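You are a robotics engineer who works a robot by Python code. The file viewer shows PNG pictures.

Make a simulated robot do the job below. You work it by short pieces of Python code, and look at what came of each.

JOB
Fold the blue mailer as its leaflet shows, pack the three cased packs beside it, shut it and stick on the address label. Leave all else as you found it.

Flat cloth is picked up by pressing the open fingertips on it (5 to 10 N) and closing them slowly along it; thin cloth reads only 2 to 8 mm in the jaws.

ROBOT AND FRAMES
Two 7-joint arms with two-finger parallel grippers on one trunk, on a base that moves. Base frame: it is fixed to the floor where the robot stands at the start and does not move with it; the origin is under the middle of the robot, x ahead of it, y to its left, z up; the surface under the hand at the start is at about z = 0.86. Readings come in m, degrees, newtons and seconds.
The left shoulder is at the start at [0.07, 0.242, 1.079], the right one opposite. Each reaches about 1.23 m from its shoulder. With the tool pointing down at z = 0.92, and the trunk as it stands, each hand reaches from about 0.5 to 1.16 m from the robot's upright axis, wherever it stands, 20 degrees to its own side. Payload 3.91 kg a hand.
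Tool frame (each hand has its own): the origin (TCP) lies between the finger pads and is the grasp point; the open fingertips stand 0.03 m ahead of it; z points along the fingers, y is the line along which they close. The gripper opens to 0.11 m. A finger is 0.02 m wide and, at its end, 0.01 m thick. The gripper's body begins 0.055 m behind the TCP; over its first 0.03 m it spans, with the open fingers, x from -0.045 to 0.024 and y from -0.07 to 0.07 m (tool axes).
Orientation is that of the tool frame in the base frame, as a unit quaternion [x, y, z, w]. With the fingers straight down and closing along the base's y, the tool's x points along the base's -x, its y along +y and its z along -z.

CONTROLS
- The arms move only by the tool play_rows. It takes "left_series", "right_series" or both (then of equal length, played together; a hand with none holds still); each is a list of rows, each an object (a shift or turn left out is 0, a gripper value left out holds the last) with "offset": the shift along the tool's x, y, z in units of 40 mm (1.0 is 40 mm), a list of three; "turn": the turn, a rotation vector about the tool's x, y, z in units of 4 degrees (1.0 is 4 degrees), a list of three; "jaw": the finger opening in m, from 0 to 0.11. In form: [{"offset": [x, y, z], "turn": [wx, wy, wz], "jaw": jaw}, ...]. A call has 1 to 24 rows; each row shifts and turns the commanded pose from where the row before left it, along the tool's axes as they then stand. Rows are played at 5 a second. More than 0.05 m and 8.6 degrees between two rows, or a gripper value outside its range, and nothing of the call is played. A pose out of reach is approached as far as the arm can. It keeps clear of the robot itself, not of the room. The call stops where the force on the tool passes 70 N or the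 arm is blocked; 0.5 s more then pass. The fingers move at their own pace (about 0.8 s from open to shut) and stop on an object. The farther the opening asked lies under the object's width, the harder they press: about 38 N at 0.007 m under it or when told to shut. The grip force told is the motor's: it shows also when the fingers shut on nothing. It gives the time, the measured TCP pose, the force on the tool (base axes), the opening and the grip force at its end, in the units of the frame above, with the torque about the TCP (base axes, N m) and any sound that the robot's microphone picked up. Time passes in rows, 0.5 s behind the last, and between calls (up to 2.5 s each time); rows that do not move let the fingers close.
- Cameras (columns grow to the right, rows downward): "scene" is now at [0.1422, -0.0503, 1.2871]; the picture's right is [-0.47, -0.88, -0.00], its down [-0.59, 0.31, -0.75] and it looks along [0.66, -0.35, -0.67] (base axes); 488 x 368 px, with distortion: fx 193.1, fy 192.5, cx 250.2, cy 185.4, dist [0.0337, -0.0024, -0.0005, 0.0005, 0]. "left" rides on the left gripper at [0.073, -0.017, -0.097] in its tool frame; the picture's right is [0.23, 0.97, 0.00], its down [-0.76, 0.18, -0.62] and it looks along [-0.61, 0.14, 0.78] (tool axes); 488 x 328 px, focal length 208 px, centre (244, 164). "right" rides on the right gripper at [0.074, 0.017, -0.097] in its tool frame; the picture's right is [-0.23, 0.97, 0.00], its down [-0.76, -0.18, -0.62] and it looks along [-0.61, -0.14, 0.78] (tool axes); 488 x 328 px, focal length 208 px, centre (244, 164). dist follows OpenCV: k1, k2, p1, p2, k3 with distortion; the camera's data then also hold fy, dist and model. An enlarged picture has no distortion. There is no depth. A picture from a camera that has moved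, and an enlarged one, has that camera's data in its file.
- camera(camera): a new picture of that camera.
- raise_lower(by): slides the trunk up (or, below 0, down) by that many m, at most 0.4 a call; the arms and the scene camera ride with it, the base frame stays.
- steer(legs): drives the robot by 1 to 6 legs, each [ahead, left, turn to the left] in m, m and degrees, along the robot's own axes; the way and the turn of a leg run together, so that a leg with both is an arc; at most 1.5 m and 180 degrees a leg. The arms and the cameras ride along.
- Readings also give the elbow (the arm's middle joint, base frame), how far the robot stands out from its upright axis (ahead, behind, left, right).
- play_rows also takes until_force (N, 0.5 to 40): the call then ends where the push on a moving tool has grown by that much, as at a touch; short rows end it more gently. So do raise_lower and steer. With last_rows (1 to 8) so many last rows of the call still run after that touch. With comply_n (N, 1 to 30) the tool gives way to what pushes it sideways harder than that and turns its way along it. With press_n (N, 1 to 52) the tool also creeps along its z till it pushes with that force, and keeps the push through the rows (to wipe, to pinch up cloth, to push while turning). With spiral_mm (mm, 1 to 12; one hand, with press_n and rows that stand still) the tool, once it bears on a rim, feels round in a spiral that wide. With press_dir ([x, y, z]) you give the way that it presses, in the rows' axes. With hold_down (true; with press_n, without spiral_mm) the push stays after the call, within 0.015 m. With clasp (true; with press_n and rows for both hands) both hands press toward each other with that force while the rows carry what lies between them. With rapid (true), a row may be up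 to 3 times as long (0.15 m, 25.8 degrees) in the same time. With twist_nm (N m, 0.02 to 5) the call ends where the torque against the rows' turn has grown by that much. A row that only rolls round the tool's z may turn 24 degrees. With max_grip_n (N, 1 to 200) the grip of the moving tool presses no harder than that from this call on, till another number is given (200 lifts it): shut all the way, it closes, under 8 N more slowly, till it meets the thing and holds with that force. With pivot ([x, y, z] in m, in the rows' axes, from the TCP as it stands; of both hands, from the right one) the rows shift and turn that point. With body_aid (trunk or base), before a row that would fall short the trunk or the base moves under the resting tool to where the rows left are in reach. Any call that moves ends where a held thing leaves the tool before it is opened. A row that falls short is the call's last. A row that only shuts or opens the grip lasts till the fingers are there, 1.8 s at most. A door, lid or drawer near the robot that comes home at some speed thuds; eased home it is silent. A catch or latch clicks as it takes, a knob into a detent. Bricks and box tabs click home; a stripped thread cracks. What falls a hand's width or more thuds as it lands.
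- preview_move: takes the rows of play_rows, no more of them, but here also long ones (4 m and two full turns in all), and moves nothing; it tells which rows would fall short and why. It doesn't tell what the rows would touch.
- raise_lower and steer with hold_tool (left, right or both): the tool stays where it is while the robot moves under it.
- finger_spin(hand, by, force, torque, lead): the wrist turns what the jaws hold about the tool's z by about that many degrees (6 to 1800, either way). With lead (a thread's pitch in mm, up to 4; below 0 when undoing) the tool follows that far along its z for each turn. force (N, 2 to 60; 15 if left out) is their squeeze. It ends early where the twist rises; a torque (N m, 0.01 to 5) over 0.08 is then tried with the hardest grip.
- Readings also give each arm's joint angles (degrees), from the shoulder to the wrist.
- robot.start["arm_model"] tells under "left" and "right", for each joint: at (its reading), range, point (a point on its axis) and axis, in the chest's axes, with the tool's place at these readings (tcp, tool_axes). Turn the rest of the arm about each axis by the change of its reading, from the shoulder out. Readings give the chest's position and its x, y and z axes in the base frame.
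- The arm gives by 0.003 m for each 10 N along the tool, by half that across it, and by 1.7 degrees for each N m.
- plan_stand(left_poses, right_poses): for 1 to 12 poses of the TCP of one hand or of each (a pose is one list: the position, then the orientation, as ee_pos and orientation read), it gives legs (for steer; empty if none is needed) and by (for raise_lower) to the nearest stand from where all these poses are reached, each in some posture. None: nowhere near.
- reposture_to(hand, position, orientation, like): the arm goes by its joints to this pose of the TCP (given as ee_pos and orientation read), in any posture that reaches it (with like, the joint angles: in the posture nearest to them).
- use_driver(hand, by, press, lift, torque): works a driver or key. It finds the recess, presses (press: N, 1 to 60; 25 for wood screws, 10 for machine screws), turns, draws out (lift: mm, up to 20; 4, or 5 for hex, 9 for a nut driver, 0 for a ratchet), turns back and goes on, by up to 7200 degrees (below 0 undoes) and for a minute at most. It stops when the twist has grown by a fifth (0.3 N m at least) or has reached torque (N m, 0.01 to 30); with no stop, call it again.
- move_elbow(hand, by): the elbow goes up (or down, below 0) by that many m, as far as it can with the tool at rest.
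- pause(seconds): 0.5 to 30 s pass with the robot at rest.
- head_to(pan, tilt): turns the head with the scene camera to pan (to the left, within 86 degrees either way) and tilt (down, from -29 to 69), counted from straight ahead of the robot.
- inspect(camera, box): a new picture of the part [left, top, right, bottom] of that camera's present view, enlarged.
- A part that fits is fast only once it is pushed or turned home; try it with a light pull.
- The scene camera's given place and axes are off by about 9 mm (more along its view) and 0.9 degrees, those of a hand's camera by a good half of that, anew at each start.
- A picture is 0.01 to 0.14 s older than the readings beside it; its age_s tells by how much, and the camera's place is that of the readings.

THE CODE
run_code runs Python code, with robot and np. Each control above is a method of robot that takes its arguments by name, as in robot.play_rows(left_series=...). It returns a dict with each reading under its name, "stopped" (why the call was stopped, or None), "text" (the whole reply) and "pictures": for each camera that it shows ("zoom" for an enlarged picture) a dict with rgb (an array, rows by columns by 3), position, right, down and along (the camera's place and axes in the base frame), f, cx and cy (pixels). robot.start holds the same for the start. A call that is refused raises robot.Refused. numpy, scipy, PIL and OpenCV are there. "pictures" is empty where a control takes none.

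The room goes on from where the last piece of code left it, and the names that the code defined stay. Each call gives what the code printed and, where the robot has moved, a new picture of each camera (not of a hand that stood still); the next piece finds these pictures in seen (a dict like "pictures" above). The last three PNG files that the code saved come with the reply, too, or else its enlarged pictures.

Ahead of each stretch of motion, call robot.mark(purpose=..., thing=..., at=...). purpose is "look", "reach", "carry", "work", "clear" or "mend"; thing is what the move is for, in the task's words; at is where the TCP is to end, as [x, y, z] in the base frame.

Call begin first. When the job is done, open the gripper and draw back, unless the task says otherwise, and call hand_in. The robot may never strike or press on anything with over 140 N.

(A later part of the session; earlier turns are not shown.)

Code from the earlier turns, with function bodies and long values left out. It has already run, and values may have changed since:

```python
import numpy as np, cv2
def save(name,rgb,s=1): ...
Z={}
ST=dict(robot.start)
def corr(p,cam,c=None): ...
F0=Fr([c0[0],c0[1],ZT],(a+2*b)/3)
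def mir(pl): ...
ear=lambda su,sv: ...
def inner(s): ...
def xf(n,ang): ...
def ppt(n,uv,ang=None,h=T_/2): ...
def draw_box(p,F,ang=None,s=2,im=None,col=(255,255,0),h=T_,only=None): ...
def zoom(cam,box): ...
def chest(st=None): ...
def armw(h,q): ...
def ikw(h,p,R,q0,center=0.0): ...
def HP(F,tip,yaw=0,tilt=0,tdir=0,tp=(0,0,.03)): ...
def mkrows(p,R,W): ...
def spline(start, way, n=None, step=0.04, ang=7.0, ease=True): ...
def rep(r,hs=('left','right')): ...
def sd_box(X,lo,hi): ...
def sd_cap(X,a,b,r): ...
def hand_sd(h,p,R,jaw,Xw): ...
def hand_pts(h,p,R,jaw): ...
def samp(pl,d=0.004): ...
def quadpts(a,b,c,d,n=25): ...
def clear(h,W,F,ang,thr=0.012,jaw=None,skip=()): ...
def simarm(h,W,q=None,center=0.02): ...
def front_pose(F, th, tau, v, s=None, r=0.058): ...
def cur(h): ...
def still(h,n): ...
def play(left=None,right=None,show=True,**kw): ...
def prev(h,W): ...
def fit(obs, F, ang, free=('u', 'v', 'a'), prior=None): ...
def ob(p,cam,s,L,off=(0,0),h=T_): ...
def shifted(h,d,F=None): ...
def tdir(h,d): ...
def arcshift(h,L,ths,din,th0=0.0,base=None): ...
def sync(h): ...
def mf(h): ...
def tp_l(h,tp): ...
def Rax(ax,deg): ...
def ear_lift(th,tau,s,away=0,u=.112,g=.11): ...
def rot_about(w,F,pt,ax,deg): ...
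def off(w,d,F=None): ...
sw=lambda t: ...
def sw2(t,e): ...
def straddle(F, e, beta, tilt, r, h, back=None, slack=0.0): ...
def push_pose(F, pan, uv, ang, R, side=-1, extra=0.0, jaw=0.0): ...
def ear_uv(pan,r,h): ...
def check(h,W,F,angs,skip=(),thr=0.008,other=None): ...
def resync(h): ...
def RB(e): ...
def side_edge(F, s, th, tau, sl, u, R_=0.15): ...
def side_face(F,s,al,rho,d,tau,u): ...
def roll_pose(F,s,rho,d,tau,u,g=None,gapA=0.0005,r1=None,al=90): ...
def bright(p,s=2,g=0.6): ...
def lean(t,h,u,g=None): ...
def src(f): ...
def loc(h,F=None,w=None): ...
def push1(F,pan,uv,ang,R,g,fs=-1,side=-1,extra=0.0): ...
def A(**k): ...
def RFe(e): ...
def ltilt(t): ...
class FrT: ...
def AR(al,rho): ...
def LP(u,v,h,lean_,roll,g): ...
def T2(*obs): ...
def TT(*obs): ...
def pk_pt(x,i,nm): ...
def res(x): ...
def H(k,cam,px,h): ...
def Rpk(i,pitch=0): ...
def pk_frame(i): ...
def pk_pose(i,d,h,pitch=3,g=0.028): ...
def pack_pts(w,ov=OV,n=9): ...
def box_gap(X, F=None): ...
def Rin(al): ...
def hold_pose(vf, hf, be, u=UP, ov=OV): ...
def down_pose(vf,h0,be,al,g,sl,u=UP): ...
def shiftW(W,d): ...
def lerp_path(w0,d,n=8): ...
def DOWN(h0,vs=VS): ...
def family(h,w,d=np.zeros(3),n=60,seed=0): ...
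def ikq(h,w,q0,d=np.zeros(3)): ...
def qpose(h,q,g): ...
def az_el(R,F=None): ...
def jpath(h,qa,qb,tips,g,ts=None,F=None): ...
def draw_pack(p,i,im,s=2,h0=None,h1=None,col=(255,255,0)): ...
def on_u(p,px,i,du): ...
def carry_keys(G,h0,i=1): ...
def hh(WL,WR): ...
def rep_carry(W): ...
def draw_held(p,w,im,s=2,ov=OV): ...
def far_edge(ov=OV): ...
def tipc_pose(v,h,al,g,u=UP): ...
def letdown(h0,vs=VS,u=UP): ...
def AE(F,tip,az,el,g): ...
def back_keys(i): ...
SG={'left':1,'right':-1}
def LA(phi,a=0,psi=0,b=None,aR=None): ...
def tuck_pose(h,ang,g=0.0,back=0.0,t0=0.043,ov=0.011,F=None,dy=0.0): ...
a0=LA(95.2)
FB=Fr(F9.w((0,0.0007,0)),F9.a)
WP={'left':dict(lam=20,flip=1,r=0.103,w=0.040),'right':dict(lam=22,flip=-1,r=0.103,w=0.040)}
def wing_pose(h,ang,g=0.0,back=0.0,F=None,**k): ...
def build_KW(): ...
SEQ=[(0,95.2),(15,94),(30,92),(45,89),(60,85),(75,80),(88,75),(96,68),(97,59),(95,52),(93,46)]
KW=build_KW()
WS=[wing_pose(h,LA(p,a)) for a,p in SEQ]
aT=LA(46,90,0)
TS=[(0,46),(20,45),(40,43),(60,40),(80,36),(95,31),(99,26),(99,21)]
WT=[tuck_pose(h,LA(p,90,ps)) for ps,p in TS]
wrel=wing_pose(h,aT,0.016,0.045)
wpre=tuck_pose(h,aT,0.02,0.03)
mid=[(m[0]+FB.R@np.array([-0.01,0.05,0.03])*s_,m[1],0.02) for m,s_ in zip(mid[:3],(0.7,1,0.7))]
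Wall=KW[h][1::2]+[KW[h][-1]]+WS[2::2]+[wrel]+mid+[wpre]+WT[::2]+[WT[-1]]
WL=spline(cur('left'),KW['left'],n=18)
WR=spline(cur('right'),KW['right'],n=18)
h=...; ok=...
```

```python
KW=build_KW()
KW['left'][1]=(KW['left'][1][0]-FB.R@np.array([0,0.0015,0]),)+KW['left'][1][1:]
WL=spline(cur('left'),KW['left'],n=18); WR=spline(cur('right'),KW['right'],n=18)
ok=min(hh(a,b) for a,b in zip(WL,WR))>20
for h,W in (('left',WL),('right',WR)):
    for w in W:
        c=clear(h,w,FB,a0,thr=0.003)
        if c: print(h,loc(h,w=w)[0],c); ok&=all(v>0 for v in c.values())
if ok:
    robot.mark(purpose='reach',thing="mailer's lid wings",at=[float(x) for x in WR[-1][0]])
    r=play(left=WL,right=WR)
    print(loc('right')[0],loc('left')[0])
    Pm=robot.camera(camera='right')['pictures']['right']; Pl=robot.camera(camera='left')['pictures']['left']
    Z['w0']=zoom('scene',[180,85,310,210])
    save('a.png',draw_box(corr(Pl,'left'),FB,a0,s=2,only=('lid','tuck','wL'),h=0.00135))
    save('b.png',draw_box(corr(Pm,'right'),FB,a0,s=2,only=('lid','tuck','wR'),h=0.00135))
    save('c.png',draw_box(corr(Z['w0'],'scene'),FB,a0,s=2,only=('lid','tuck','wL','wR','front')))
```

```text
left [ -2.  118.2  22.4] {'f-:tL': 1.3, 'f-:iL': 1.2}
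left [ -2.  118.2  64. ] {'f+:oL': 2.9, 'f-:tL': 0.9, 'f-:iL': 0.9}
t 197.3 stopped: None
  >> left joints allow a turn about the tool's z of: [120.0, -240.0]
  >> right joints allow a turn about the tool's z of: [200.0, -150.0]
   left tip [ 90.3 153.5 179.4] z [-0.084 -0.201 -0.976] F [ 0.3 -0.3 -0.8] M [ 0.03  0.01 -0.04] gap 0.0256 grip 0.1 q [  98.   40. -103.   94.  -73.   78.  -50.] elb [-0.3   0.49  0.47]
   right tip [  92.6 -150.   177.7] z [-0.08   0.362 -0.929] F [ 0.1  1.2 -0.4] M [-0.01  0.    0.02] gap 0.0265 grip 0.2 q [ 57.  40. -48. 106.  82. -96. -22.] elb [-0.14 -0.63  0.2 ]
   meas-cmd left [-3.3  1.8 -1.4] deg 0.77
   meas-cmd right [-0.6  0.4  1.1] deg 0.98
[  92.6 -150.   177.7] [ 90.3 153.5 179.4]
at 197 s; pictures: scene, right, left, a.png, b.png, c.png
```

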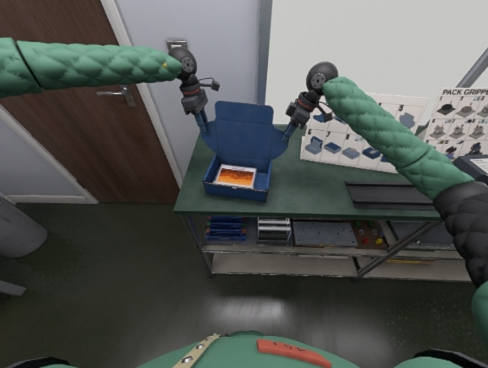

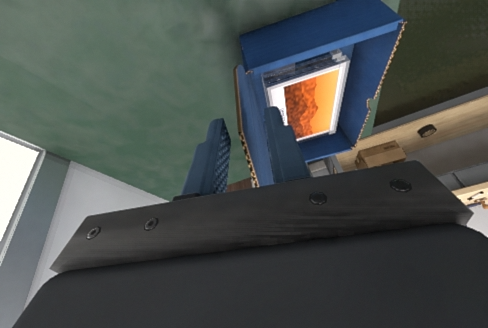

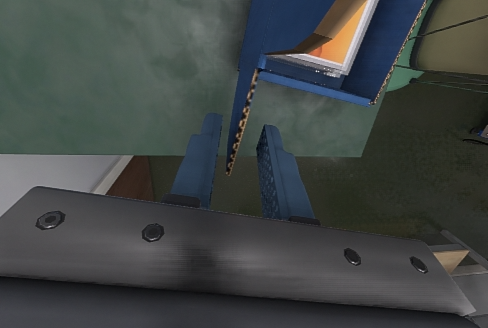

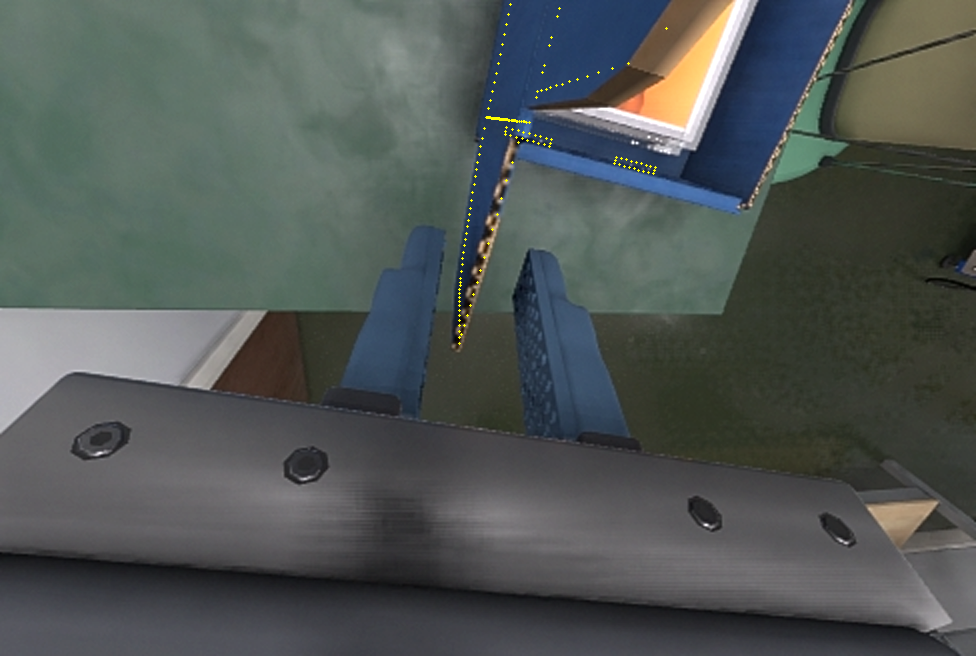

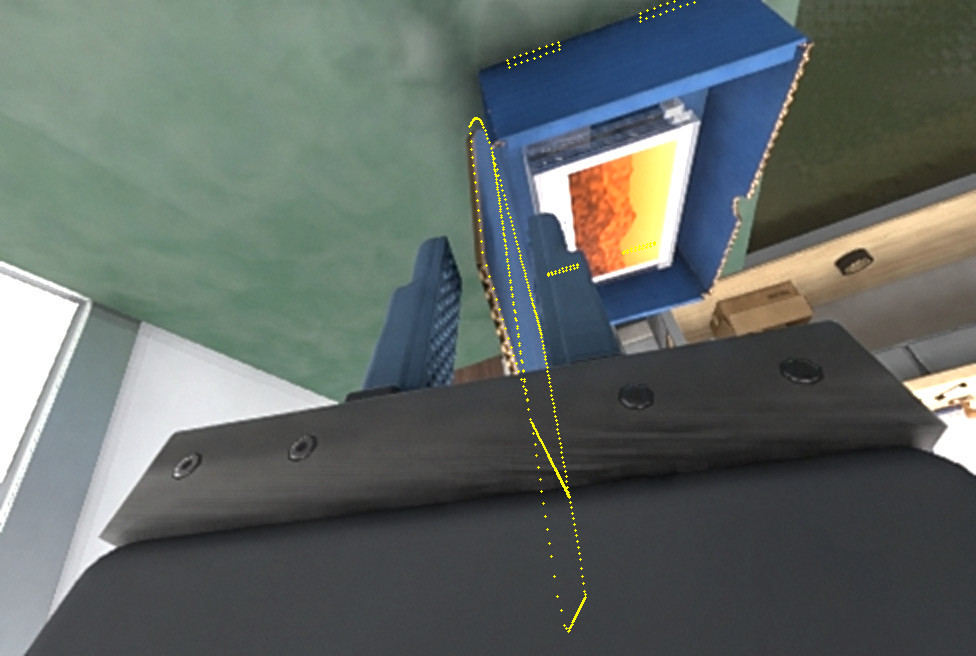

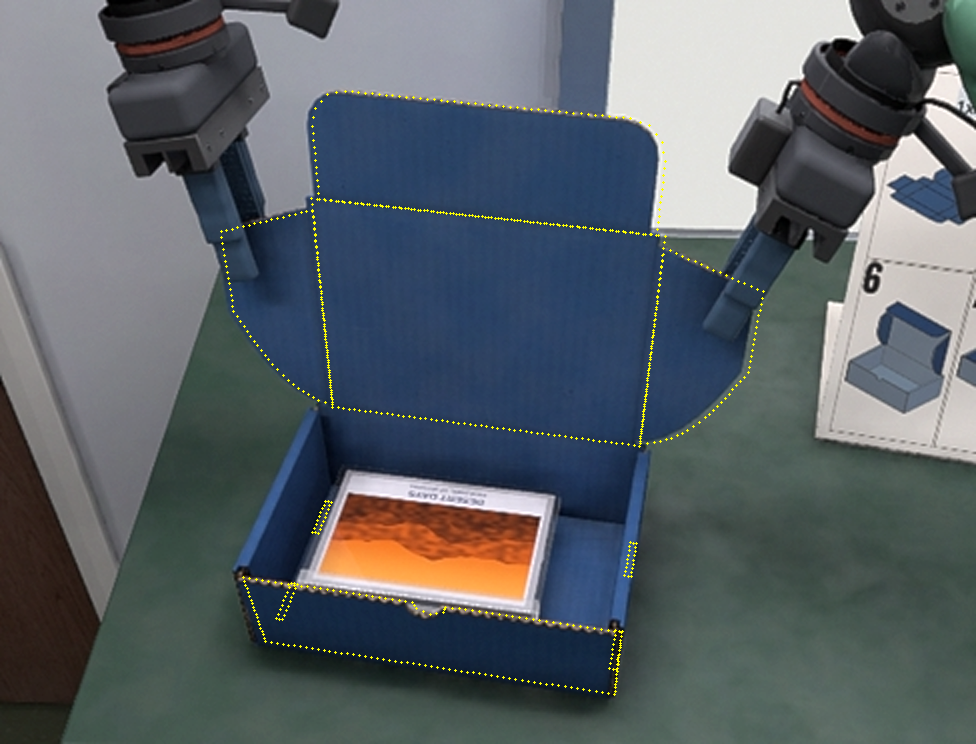

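```python
sync('left'); sync('right')
gl=wing_pose('left',a0,0.026); gr=wing_pose('right',a0,0.026)
robot.mark(purpose='reach',thing="mailer's lid wings",at=[float(x) for x in gr[0]])
r=play(left=[gl[:2]+(0.012,),gl[:2]+(0.0,)],right=[gr[:2]+(0.012,),gr[:2]+(0.0,)])
if min(ST['left_finger_gap'],ST['right_finger_gap'])>0.001 and not r['stopped']:
    ts=np.r_[0.02,0.06,np.linspace(0.12,0.94,12),0.985,1.0]
    As=np.array(SEQ[:8],float); s_=np.r_[0,np.cumsum(np.hypot(np.diff(As[:,0]),np.diff(As[:,1])))]; s_/=s_[-1]
    AP=[(np.interp(t,s_,As[:,0]),np.interp(t,s_,As[:,1])) for t in ts]
    WL=[wing_pose('left',LA(p,a)) for a,p in AP]; WR=[wing_pose('right',LA(p,a)) for a,p in AP]
    robot.mark(purpose='work',thing="mailer's lid wings",at=[float(x) for x in WR[-1][0]])
    r=play(left=WL,right=WR)
    aa=LA(68,96)
    Pm=robot.camera(camera='right')['pictures']['right']; Pl=robot.camera(camera='left')['pictures']['left']
    Z['w1']=zoom('scene',[180,100,310,210])
    save('a.png',draw_box(corr(Pl,'left'),FB,aa,s=2,only=('lid','wL','wR','tL','tR'),h=0.00135))
    save('b.png',draw_box(corr(Pm,'right'),FB,aa,s=2,only=('lid','wR','wL','tL','tR'),h=0.00135))
    save('c.png',draw_box(corr(Z['w1'],'scene'),FB,aa,s=2,only=('lid','tuck','wL','wR','front')))
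```

```text
t 198.1 stopped: None
  >> left joints allow a turn about the tool's z of: [120.0, -240.0]
  >> right joints allow a turn about the tool's z of: [200.0, -150.0]
   left tip [ 93.7 154.7 177.8] z [-0.089 -0.2   -0.976] F [ 1.   1.8 -0.7] M [ 0.06  0.07 -0.02] gap 0.0021 grip 37.5 q [  98.   40. -103.   93.  -72.   78.  -50.] elb [-0.3   0.49  0.47]
   right tip [  93.  -150.4  177.2] z [-0.082  0.36  -0.929] F [ 0.3 -1.6  0.4] M [0.   0.07 0.05] gap 0.0022 grip 38.6 q [ 57.  40. -48. 106.  82. -96. -22.] elb [-0.14 -0.63  0.2 ]
   meas-cmd left [ 0.2  3.  -3. ] deg 0.73
   meas-cmd right [-0.1  0.   0.6] deg 1.01
t 201.9 stopped: None
  >> left joints allow a turn about the tool's z of: [280.0, -140.0]
  >> right joints allow a turn about the tool's z of: [100.0, -310.0]
   left tip [-1.000e-01  1.062e+02  1.574e+02] z [ 0.55   0.026 -0.835] F [ 0.9 -3.6 -1. ] M [ 0.29 -0.21 -0.15] gap 0.0021 grip 37.9 q [ 100.   47. -110.  126. -127.   67.   85.] elb [-0.35  0.53  0.47]
   right tip [   3.3 -103.6  155.9] z [ 0.691 -0.036 -0.722] F [-1.   4.4  0.3] M [0.3  0.66 0.52] gap 0.0023 grip 38.2 q [  49.   31.  -59.  130.   16. -114.   79.] elb [-0.15 -0.56  0.11]
   meas-cmd left [-0.1  0.4 -0.7] deg 0.59
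   meas-cmd right [0.2 2.1 1.1] deg 0.81
at 202 s; pictures: scene, right, left, a.png, b.png, c.png
```

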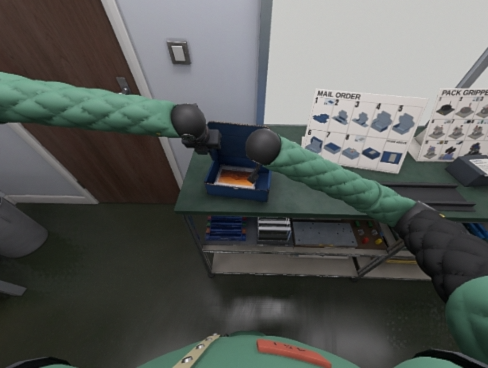

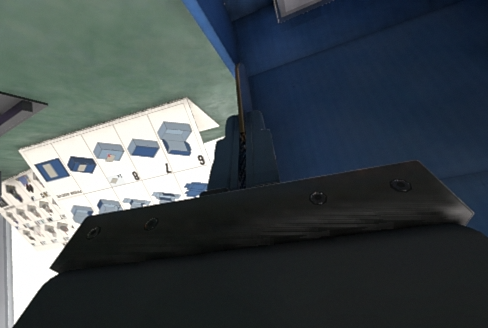

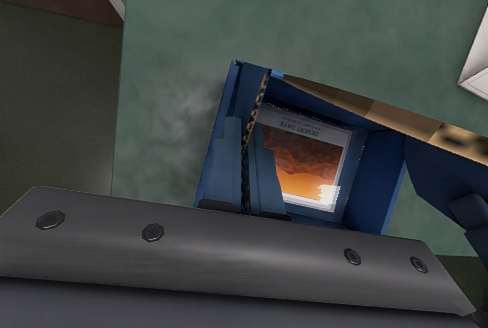

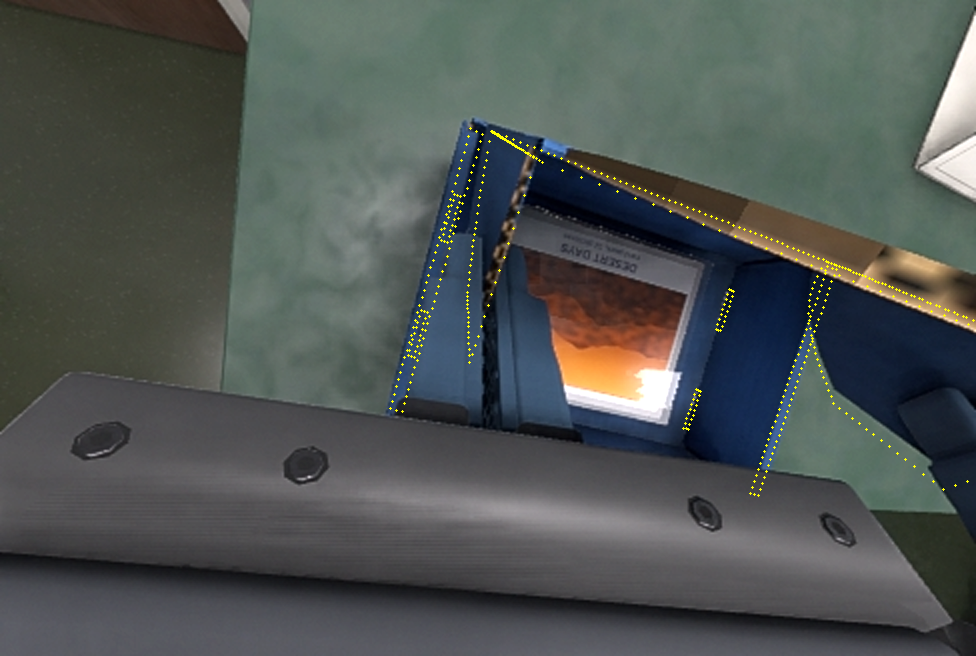

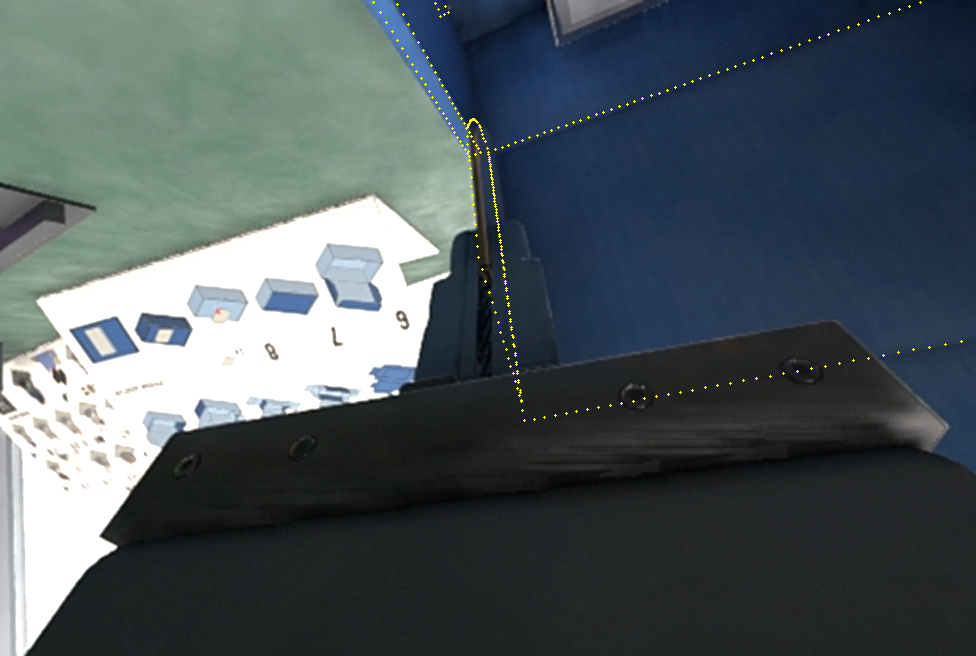

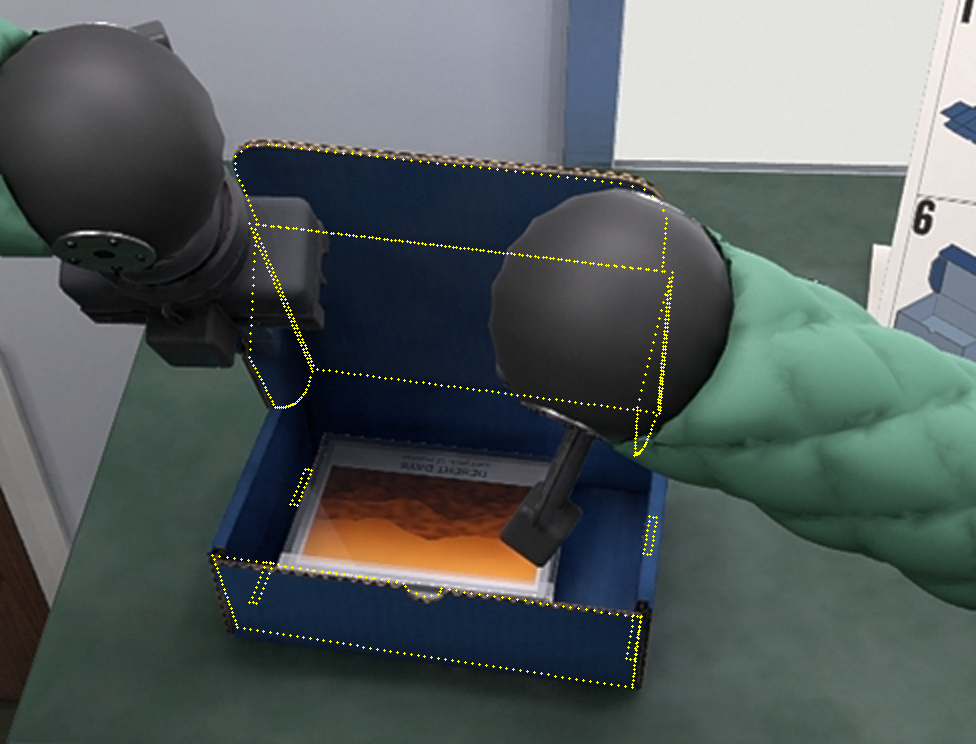

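```python
Z['wa']=zoom('left',[200,40,300,130]); Z['wb']=zoom('right',[195,25,285,115]); Z['wc']=zoom('left',[360,105,470,205])
save('a.png',bright(Z['wa'],g=0.5)); save('b.png',bright(Z['wb'],g=0.5)); save('c.png',bright(Z['wc'],g=0.5))
WL=[wing_pose('left',LA(p,a)) for a,p in SEQ[8:]]; WR=[wing_pose('right',LA(p,a)) for a,p in SEQ[8:]]
prev('left',WL); prev('right',WR)
print({k:v for k,v in ST.items() if 'moment' in k or 'force' in k})
```

```text
left preview: every row is in reach
right preview: every row is in reach
{'left_contact_force': [-0.7, -3.6, -1.0], 'left_moment': [0.18, -0.31, -0.15], 'left_grasp_force': 37.9, 'right_contact_force': [0.9, 4.4, 0.3], 'right_moment': [0.55, 0.48, 0.52], 'right_grasp_force': 38.2, 'left_mean force': [0.47, -1.92, 17.18], 'right_mean force': [0.61, 2.86, 0.87]}
at 202 s; pictures: scene, a.png, b.png, c.png
```

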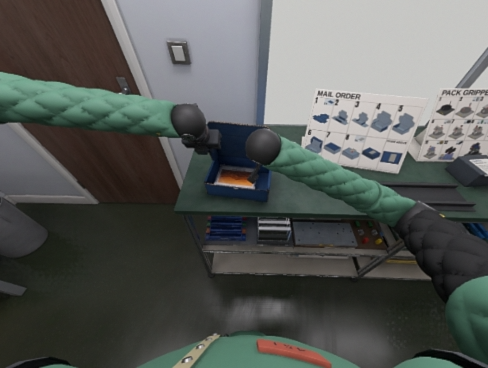

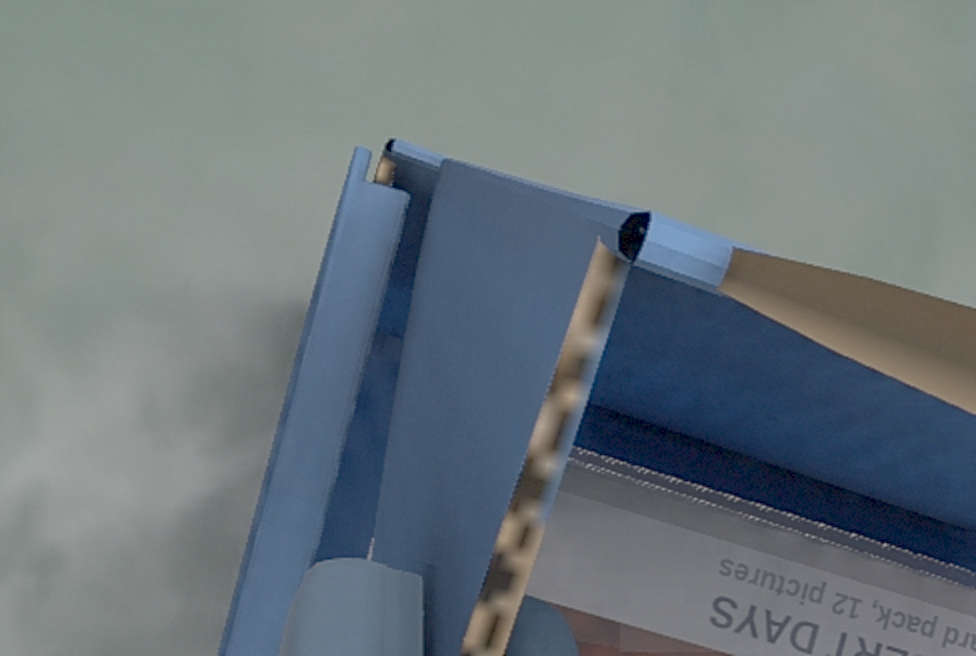

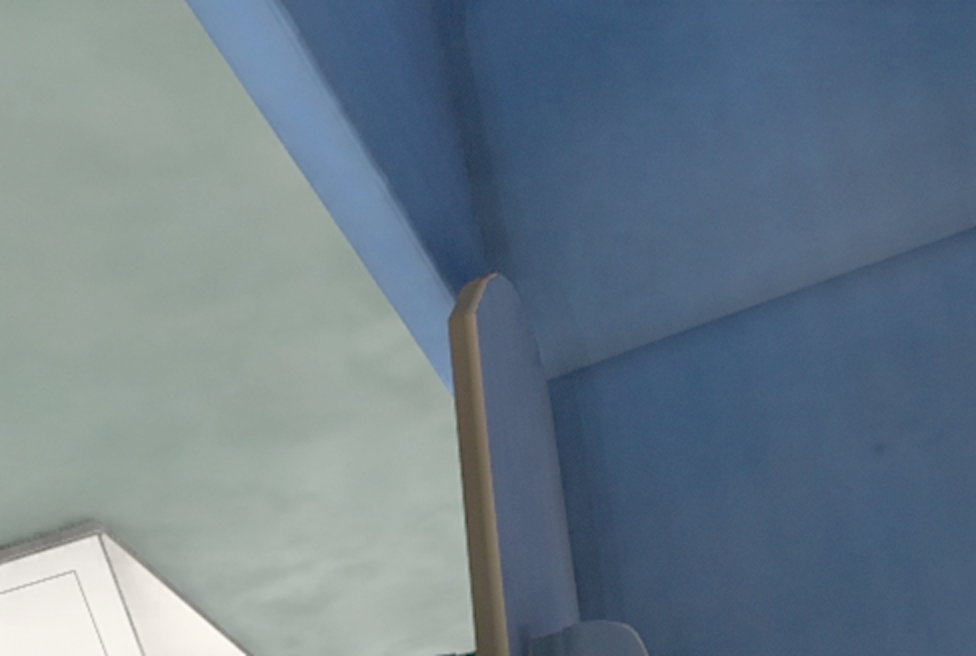

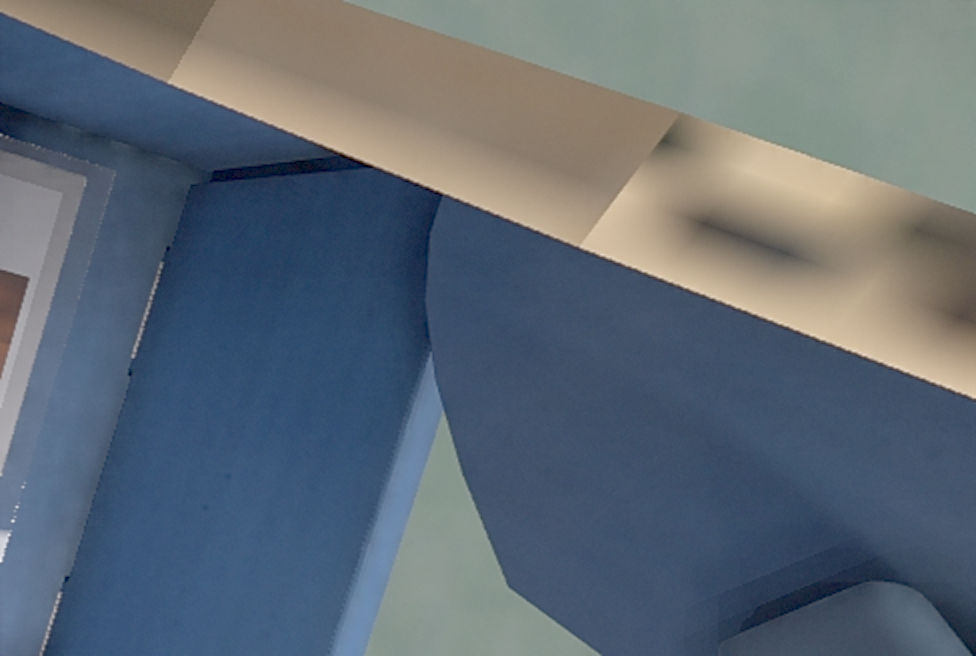

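```python
for w in (WR[0],WR[-1]):
    fam=family('right',w,n=50); fam.sort(key=lambda t:(t[0][5]>0,t[1][2]))
    for q,e in fam[::2]:
        if q[5]<0: print('  ',np.round(q).astype(int),np.round(e,2))
    print()
o_=simarm('right',spline(cur('right'),WR,n=8),center=0.0); Qs=np.array(o_[0] if isinstance(o_,tuple) else o_)
for q in Qs[::2]: print(np.round(q).astype(int),np.round(F0.l(armw('right',q)[2][3]),2))
```

```text
[ 11  -6 -24 131 -31 -96  27] [-0.55 -0.14 -0.1 ]
   [  4 -23 -16 131 -38 -85  10] [-0.61  0.02 -0.07]
   [  4 -23 -16 131 -38 -85  10] [-0.61  0.02 -0.07]
   [  32   24  -48  131   -8 -110   64] [-0.39 -0.39  0.  ]
   [  77   37  -95  131   23 -104  109] [-0.24 -0.49  0.31]
   [  80   37  -98  131   24 -103  112] [-0.23 -0.49  0.33]

   [ -5 -20 -18 133 -38 -65  12] [-0.69 -0.01 -0.09]
   [ -6 -23 -17 133 -38 -63   9] [-0.7   0.02 -0.08]
   [ -6 -23 -17 133 -38 -63   9] [-0.7   0.02 -0.08]
   [ 22  24 -49 133 -26 -96  59] [-0.46 -0.39 -0.04]
   [  46   35  -74  133  -12 -105   83] [-0.34 -0.48  0.11]
   [  73   37 -101  133    2 -107  107] [-0.24 -0.49  0.28]
   [  82   34 -111  133    8 -106  116] [-0.22 -0.47  0.34]

right err max 0.0001 qmin [  46.   32.  -74.  130.  -12. -112.   80.] qmax [  48.   35.  -60.  133.   14. -105.   83.]
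[  48   32  -60  130   14 -112   80] [-0.31 -0.45  0.11]
[  47   32  -64  131    6 -110   82] [-0.32 -0.46  0.11]
[  47   34  -68  132   -2 -108   83] [-0.33 -0.47  0.11]
[  46   35  -73  133  -10 -105   83] [-0.33 -0.48  0.11]
at 202 s; pictures: none, as the robot has not moved
```

```python
AP=[(96.3,66.5),(97,63),(97,59),(96,55),(95,51),(94,47.5),(93,46)]
WL=[wing_pose('left',LA(p,a)) for a,p in AP]; WR=[wing_pose('right',LA(p,a)) for a,p in AP]
robot.mark(purpose='work',thing="mailer's lid",at=[float(x) for x in WR[-1][0]])
r=play(left=WL,right=WR)
aa=LA(46,93)
Pm=robot.camera(camera='right')['pictures']['right']; Pl=robot.camera(camera='left')['pictures']['left']
Z['w2']=zoom('scene',[180,110,310,215]); Z['wa']=zoom('left',[200,40,300,130]); Z['wb']=zoom('right',[195,25,285,115])
save('a.png',bright(Z['wa'],g=0.5)); save('b.png',bright(Z['wb'],g=0.5))
save('c.png',draw_box(corr(Z['w2'],'scene'),FB,aa,s=2,only=('lid','tuck','wL','wR','front')))
```

```text
t 203.8 stopped: None
  >> left joints allow a turn about the tool's z of: [270.0, -100.0]
  >> right joints allow a turn about the tool's z of: [140.0, -330.0]
   left tip [-24.5 108.8 123.2] z [ 0.822  0.017 -0.569] F [ 3.3 -3.6  2.5] M [ 0.24  0.   -0.05] gap 0.0021 grip 38.0 q [  80.   52. -102.  134. -165.   71.   92.] elb [-0.4   0.56  0.35]
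   right tip [ -21.  -106.3  122. ] z [ 0.916 -0.015 -0.402] F [-1.2  1.   1.9] M [ 0.2  -0.41  0.26] gap 0.002 grip 38.4 q [  47.   35.  -75.  133.  -13. -106.   83.] elb [-0.17 -0.59  0.11]
   meas-cmd left [1.2 0.8 0.9] deg 1.02
   meas-cmd right [0.5 1.5 1.1] deg 0.73
at 204 s; pictures: scene, right, left, a.png, b.png, c.png
```

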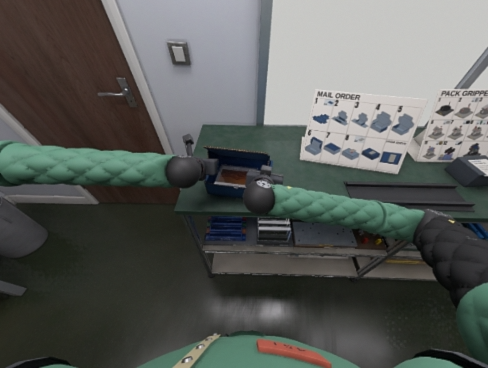

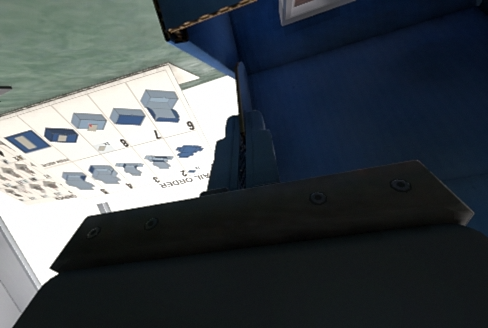

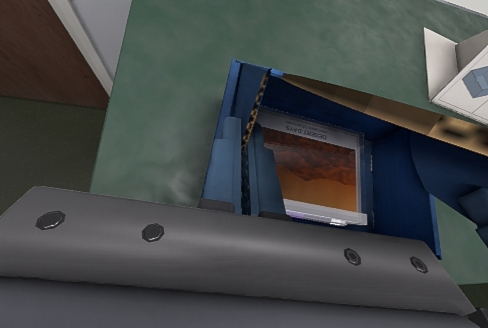

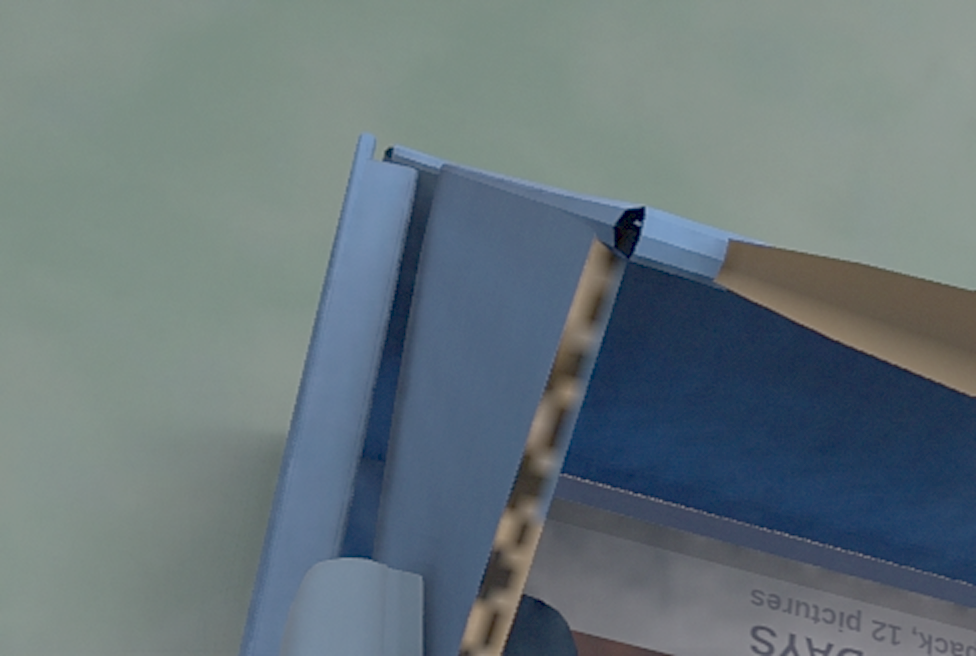

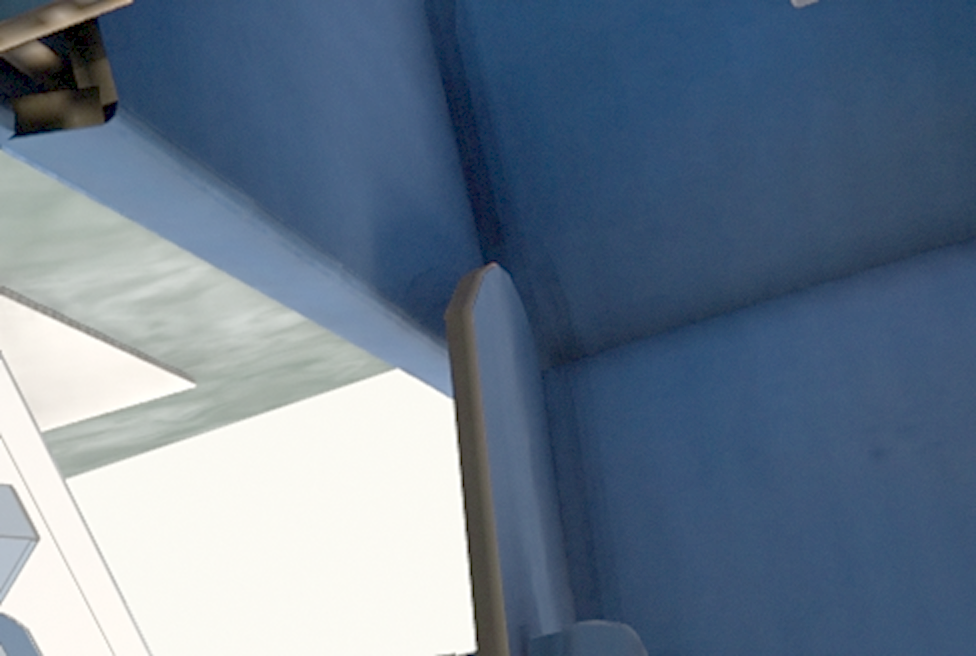

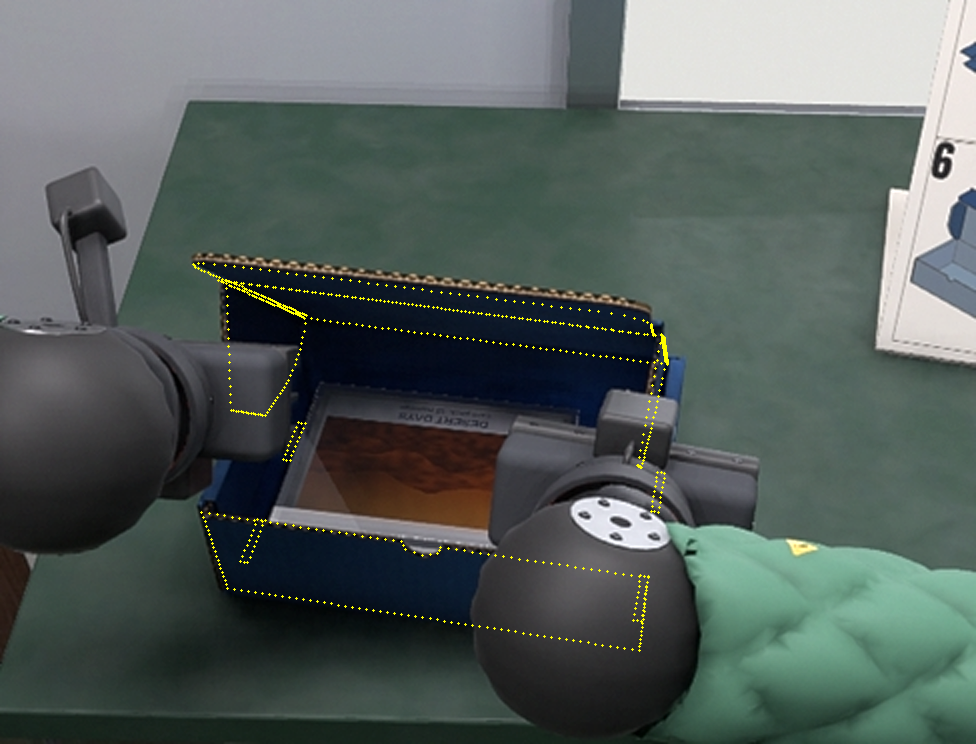

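```python
aT=LA(46,88,0,aR=93)
resync('left'); cl=cur('left')
w0=(cl[0],cl[1],0.02)
w1=(cl[0]-cl[1][:,2]*0.03+FB.R@np.array([0,0.003,0]),cl[1],0.02)
w2=(cl[0]-cl[1][:,2]*0.05+FB.R@np.array([0,0.018,0]),cl[1],0.02)
wpre=tuck_pose('left',aT,0.022,0.028)
ms=spline(w2,[wpre],n=6,ease=False)
def withtip(m,tip,g=0.022): return (FB.w(tip)-m[1][:,2]*0.03,m[1],g)
K=[w1,withtip(ms[0],(-0.068,0.135,0.16)),withtip(ms[2],(-0.07,0.148,0.187)),withtip(ms[4],(-0.062,0.137,0.212)),wpre]
WL=[w0]+spline(w0,K,step=0.035,ang=7.8); print(len(WL))
for w in WL: print(loc('left',w=w)[0],az_el(w[1],FB),clear('left',w,FB,aT,thr=0.015),hh(w,cur('right')))
prev('left',WL)
o_=simarm('left',WL,center=0.02); Qs=np.array(o_[0] if isinstance(o_,tuple) else o_)
for q in Qs[::4]: print(np.round(q).astype(int),np.round(F0.l(armw('left',q)[2][3]),2))
```

```text
19
[-25.4 109.2 122.7] (1, 35, 55) {'f+:wL': 10.0, 'f-:wL': 5.2} 94
[-44.3 109.7 134.7] (1, 35, 55) {'f+:wL': 9.7, 'f-:wL': 5.8} 95
[-55.1 119.1 146.7] (-3, 38, 51) {'f+:wL': 9.6} 109
[-62.3 128.9 154.1] (-9, 42, 45) {} 127
[-68. 135. 160.] (-17, 45, 39) {} 143
[-71.2 138.4 165.4] (-25, 47, 33) {} 156
[-72.4 142.  170.6] (-34, 48, 26) {} 170
[-72.3 145.2 175.7] (-43, 48, 19) {} 175
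[-71.4 147.5 180.5] (-52, 47, 13) {} 179
[-70.4 148.2 185.2] (-60, 44, 6) {} 181
[-69.3 147.3 189.9] (-67, 41, -1) {} 182
[-67.6 145.9 195. ] (-73, 36, -7) {} 183
[-65.6 144.1 200.2] (-78, 32, -14) {} 184
[-63.8 141.9 205.1] (-82, 26, -20) {} 185
[-62.4 139.3 209.4] (-85, 21, -27) {} 186
[-61.9 136.1 212.7] (-87, 15, -33) {} 186
[-60.9 131.2 214.9] (-89, 9, -39) {} 182
[-59.4 125.  216.2] (-90, 3, -44) {} 176
[-58.7 122.  216.6] (-90, 0, -46) {} 173
left preview: every row is in reach
left err max 0.0016 qmin [  48.   51. -104.  107. -164.   48.   47.] qmax [ 82.  66. -59. 137. -23.  72.  92.]
[  82   51 -104  133 -164   70   92] [-0.33  0.69  0.36]
[  71   62  -82  136 -139   61   81] [-0.42  0.75  0.32]
[ 67  66 -74 127 -97  49  66] [-0.46  0.77  0.33]
[ 61  64 -67 117 -58  51  52] [-0.45  0.76  0.3 ]
[ 52  60 -60 109 -31  57  47] [-0.45  0.74  0.24]
at 204 s; pictures: scene
```

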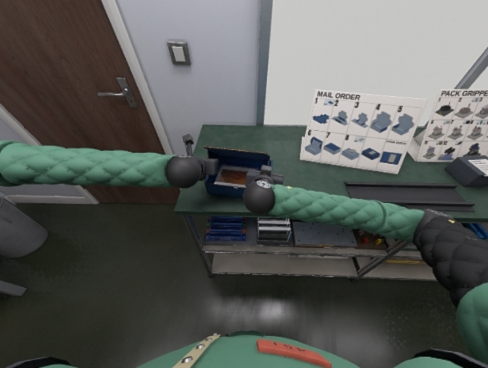

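```python
robot.mark(purpose='reach',thing="mailer's tuck flap",at=[float(x) for x in WL[-1][0]])
r=play(left=WL)
print(loc('left'),loc('right')[0],ST['right_contact_force'],ST['right_moment'])
Pm=robot.camera(camera='right')['pictures']['right']; Pl=robot.camera(camera='left')['pictures']['left']
Z['w3']=zoom('scene',[180,110,310,215]); Z['wa']=zoom('left',[170,50,320,170])
save('a.png',draw_box(corr(Pl,'left'),FB,aT,s=2,only=('lid','tuck','wL','front','tL'),h=0.00135))
save('b.png',draw_box(corr(Z['wa'],'left'),FB,aT,s=2,only=('lid','tuck','wL'),h=0.00135))
save('c.png',draw_box(corr(Z['w3'],'scene'),FB,aT,s=2,only=('lid','tuck','wL','wR','front')))
```

```text
t 209.4 stopped: None
  >> left joints allow a turn about the tool's z of: [250.0, -170.0]
   left tip [-57.6 120.7 215.9] z [ 0.012 -1.     0.014] F [-0.4 -0.3  0.3] M [ 0.01 -0.02  0.04] gap 0.0221 grip 0.0 q [ 64.  61. -80. 108.  -9.  54.  36.] elb [-0.49  0.59  0.3 ]
   meas-cmd left [ 0.7 -1.3 -1.1] deg 1.08
(array([-57.6, 120.7, 215.9]), array([[ 0.691,  0.723,  0.012],
       [-0.002,  0.018, -1.   ],
       [-0.723,  0.691,  0.014]])) [ -21.  -106.7  120.6] [-1.5, 0.8, 0.8] [0.28, 0.14, 0.26]
at 209 s; pictures: scene, left, a.png, b.png, c.png
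```

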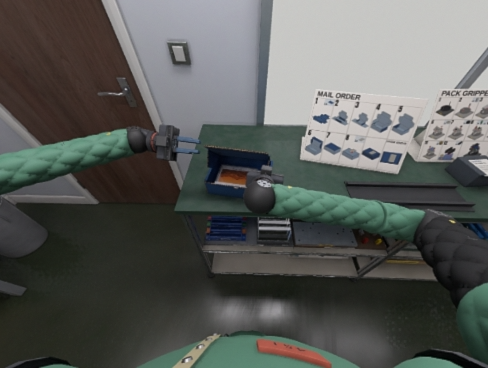

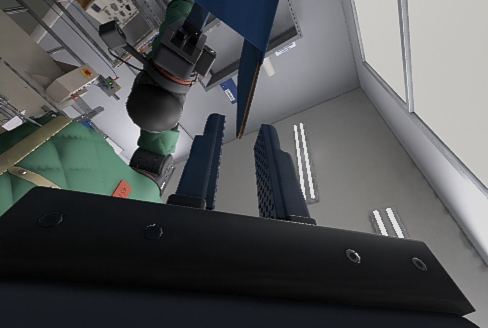

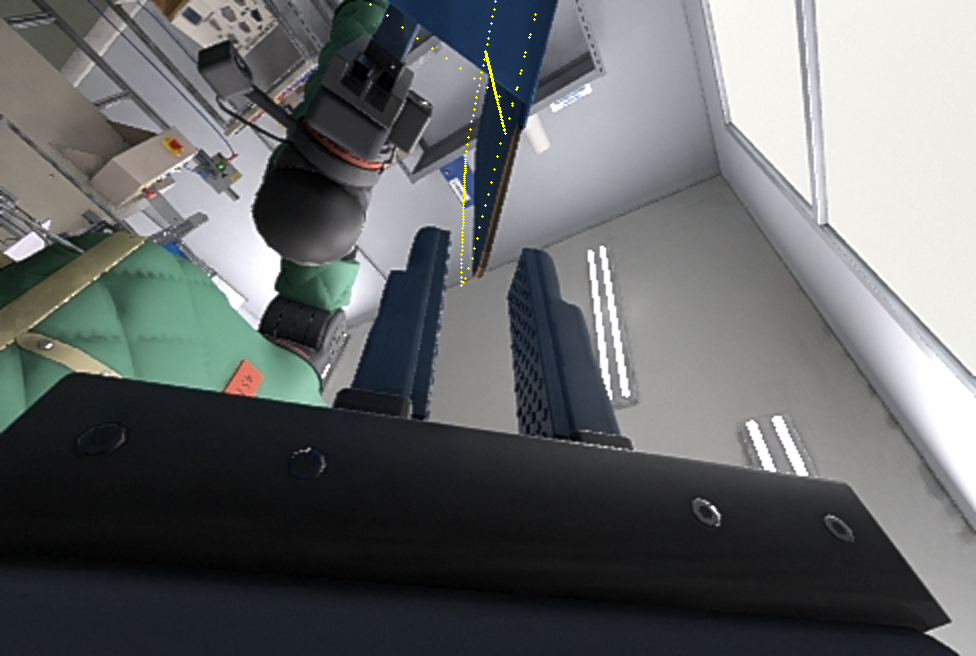

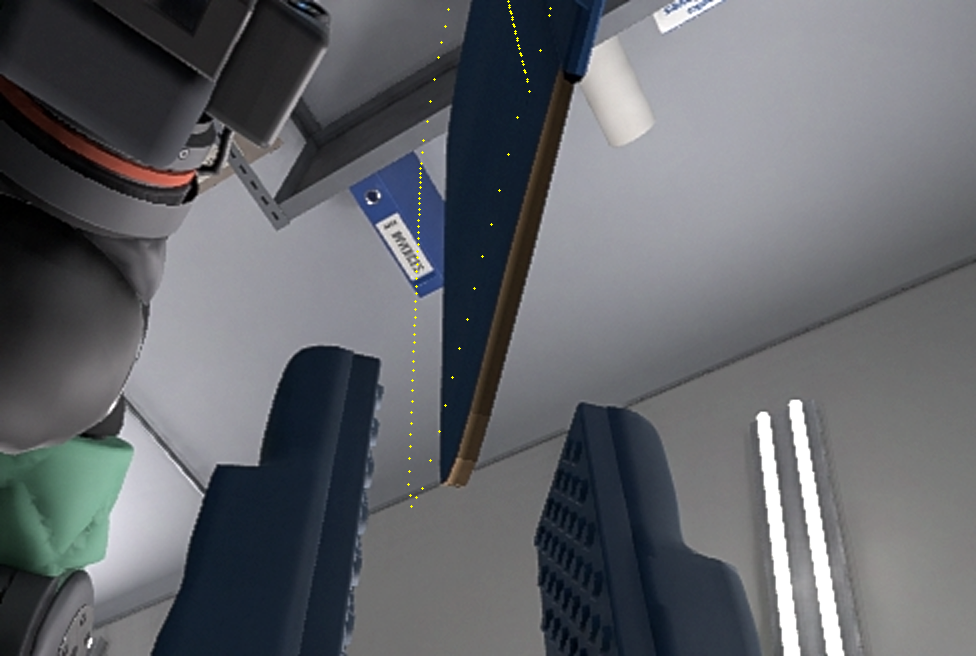

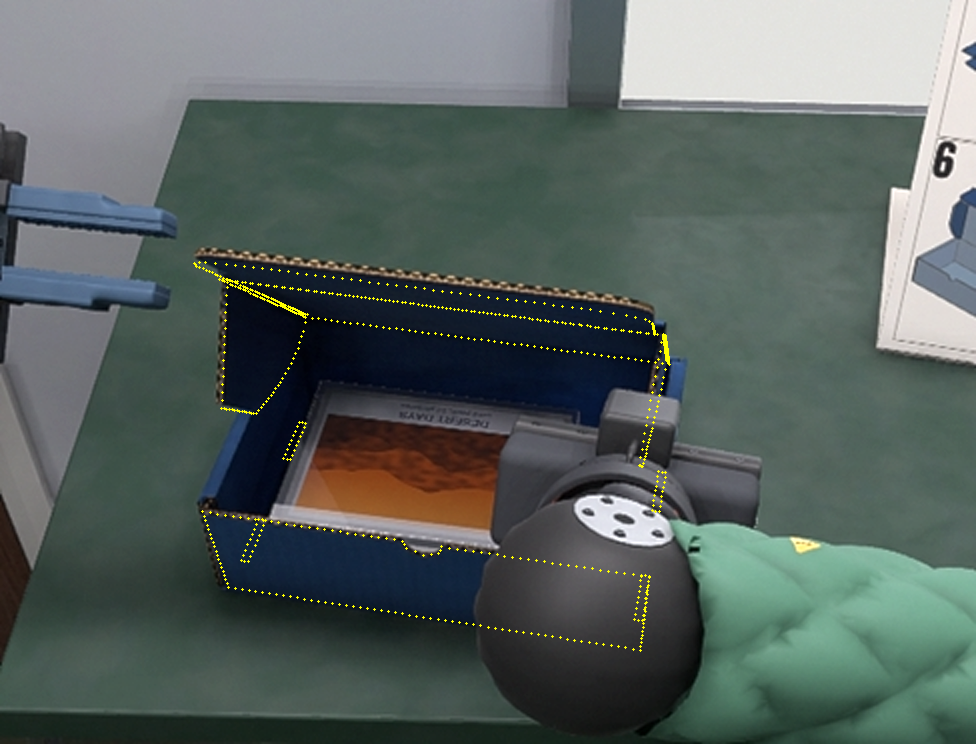

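```python
o=ob(Z['wa'],'left',2,[('tuck',(0.307,0.105),(567,84)),('tuck',(0.352,0.105),(480,415)),('tuck',(0.363,0.102),(466,460))],h=0.00135)
o+=ob(Z['w3'],'scene',2,[('wL',(0.278,0.1735),(218,407)),('wL',(0.2205,0.1735),(255,414)),('front',(-0.1523,0.118),(203,511)),('front',(-0.142,0),(423,554)),('front',(-0.1523,0.0105),(402,540)),('front',(-0.1523,-0.0105),(443,546))],h=0.00135)
o+=ob(Z['w3'],'scene',2,[('front',(-0.0793,0.118),(227,589))],h=0.0)
for fr in (('lid','wL'),('lid','back','wL'),('u','v','a','lid','wL','front'),('u','v','a','lid','back','wL','front')):
    Fx,ax=fit(o,FB,aT,free=fr); print('  phi',round(180-ax['back']-ax['lid'],2),np.round(FB.l(Fx.w(ppt('tuck',(0.35,0.105),ax)))*1000,1),np.round(FB.l(Fx.w(ppt('tuck',(0.307,0.105),ax)))*1000,1),np.round(FB.l(Fx.w(ppt('lid',(0.1523,0.1),ax)))*1000,1))
Z['w4']=zoom('scene',[195,135,300,200]); save('a.png',bright(Z['w4']))
save('b.png',draw_box(corr(Z['wa'],'left'),Fx,ax,s=2,only=('lid','tuck','wL'),h=0.00135))
```

```text
fit {'lid': np.float64(42.2), 'wL': np.float64(88.5)} rms mm 1.70 in F0 [-54.1  66.5   0. ] -10.34
  phi 47.27 [-55.5 105.  219.6] [-26.3 105.  188. ] [ 78.7 100.   74.3]
fit {'lid': np.float64(44.9), 'back': np.float64(88.4), 'wL': np.float64(87.8)} rms mm 1.51 in F0 [-54.1  66.5   0. ] -10.34
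  phi 46.61 [-54.5 105.  218. ] [-25.  105.  186.7] [ 81.3 100.   74.3]
fit {'u': np.float64(2.4), 'v': np.float64(-0.0), 'a': np.float64(0.1), 'lid': np.float64(42.8), 'wL': np.float64(87.8), 'front': np.float64(83.5)} rms mm 1.25 in F0 [-51.8  66.1   0. ] -10.25
  phi 46.71 [-54.7 104.9 218.3] [-25.2 104.9 187. ] [ 80.9 100.1  74.3]
fit {'u': np.float64(1.6), 'v': np.float64(0.0), 'a': np.float64(0.1), 'lid': np.float64(43.8), 'back': np.float64(89.6), 'wL': np.float64(87.8), 'front': np.float64(84.1)} rms mm 1.21 in F0 [-52.5  66.3   0. ] -10.22
  phi 46.62 [-54.6 104.9 218. ] [-25.  105.  186.8] [ 81.2 100.2  74.3]
at 209 s; pictures: a.png, b.png
```

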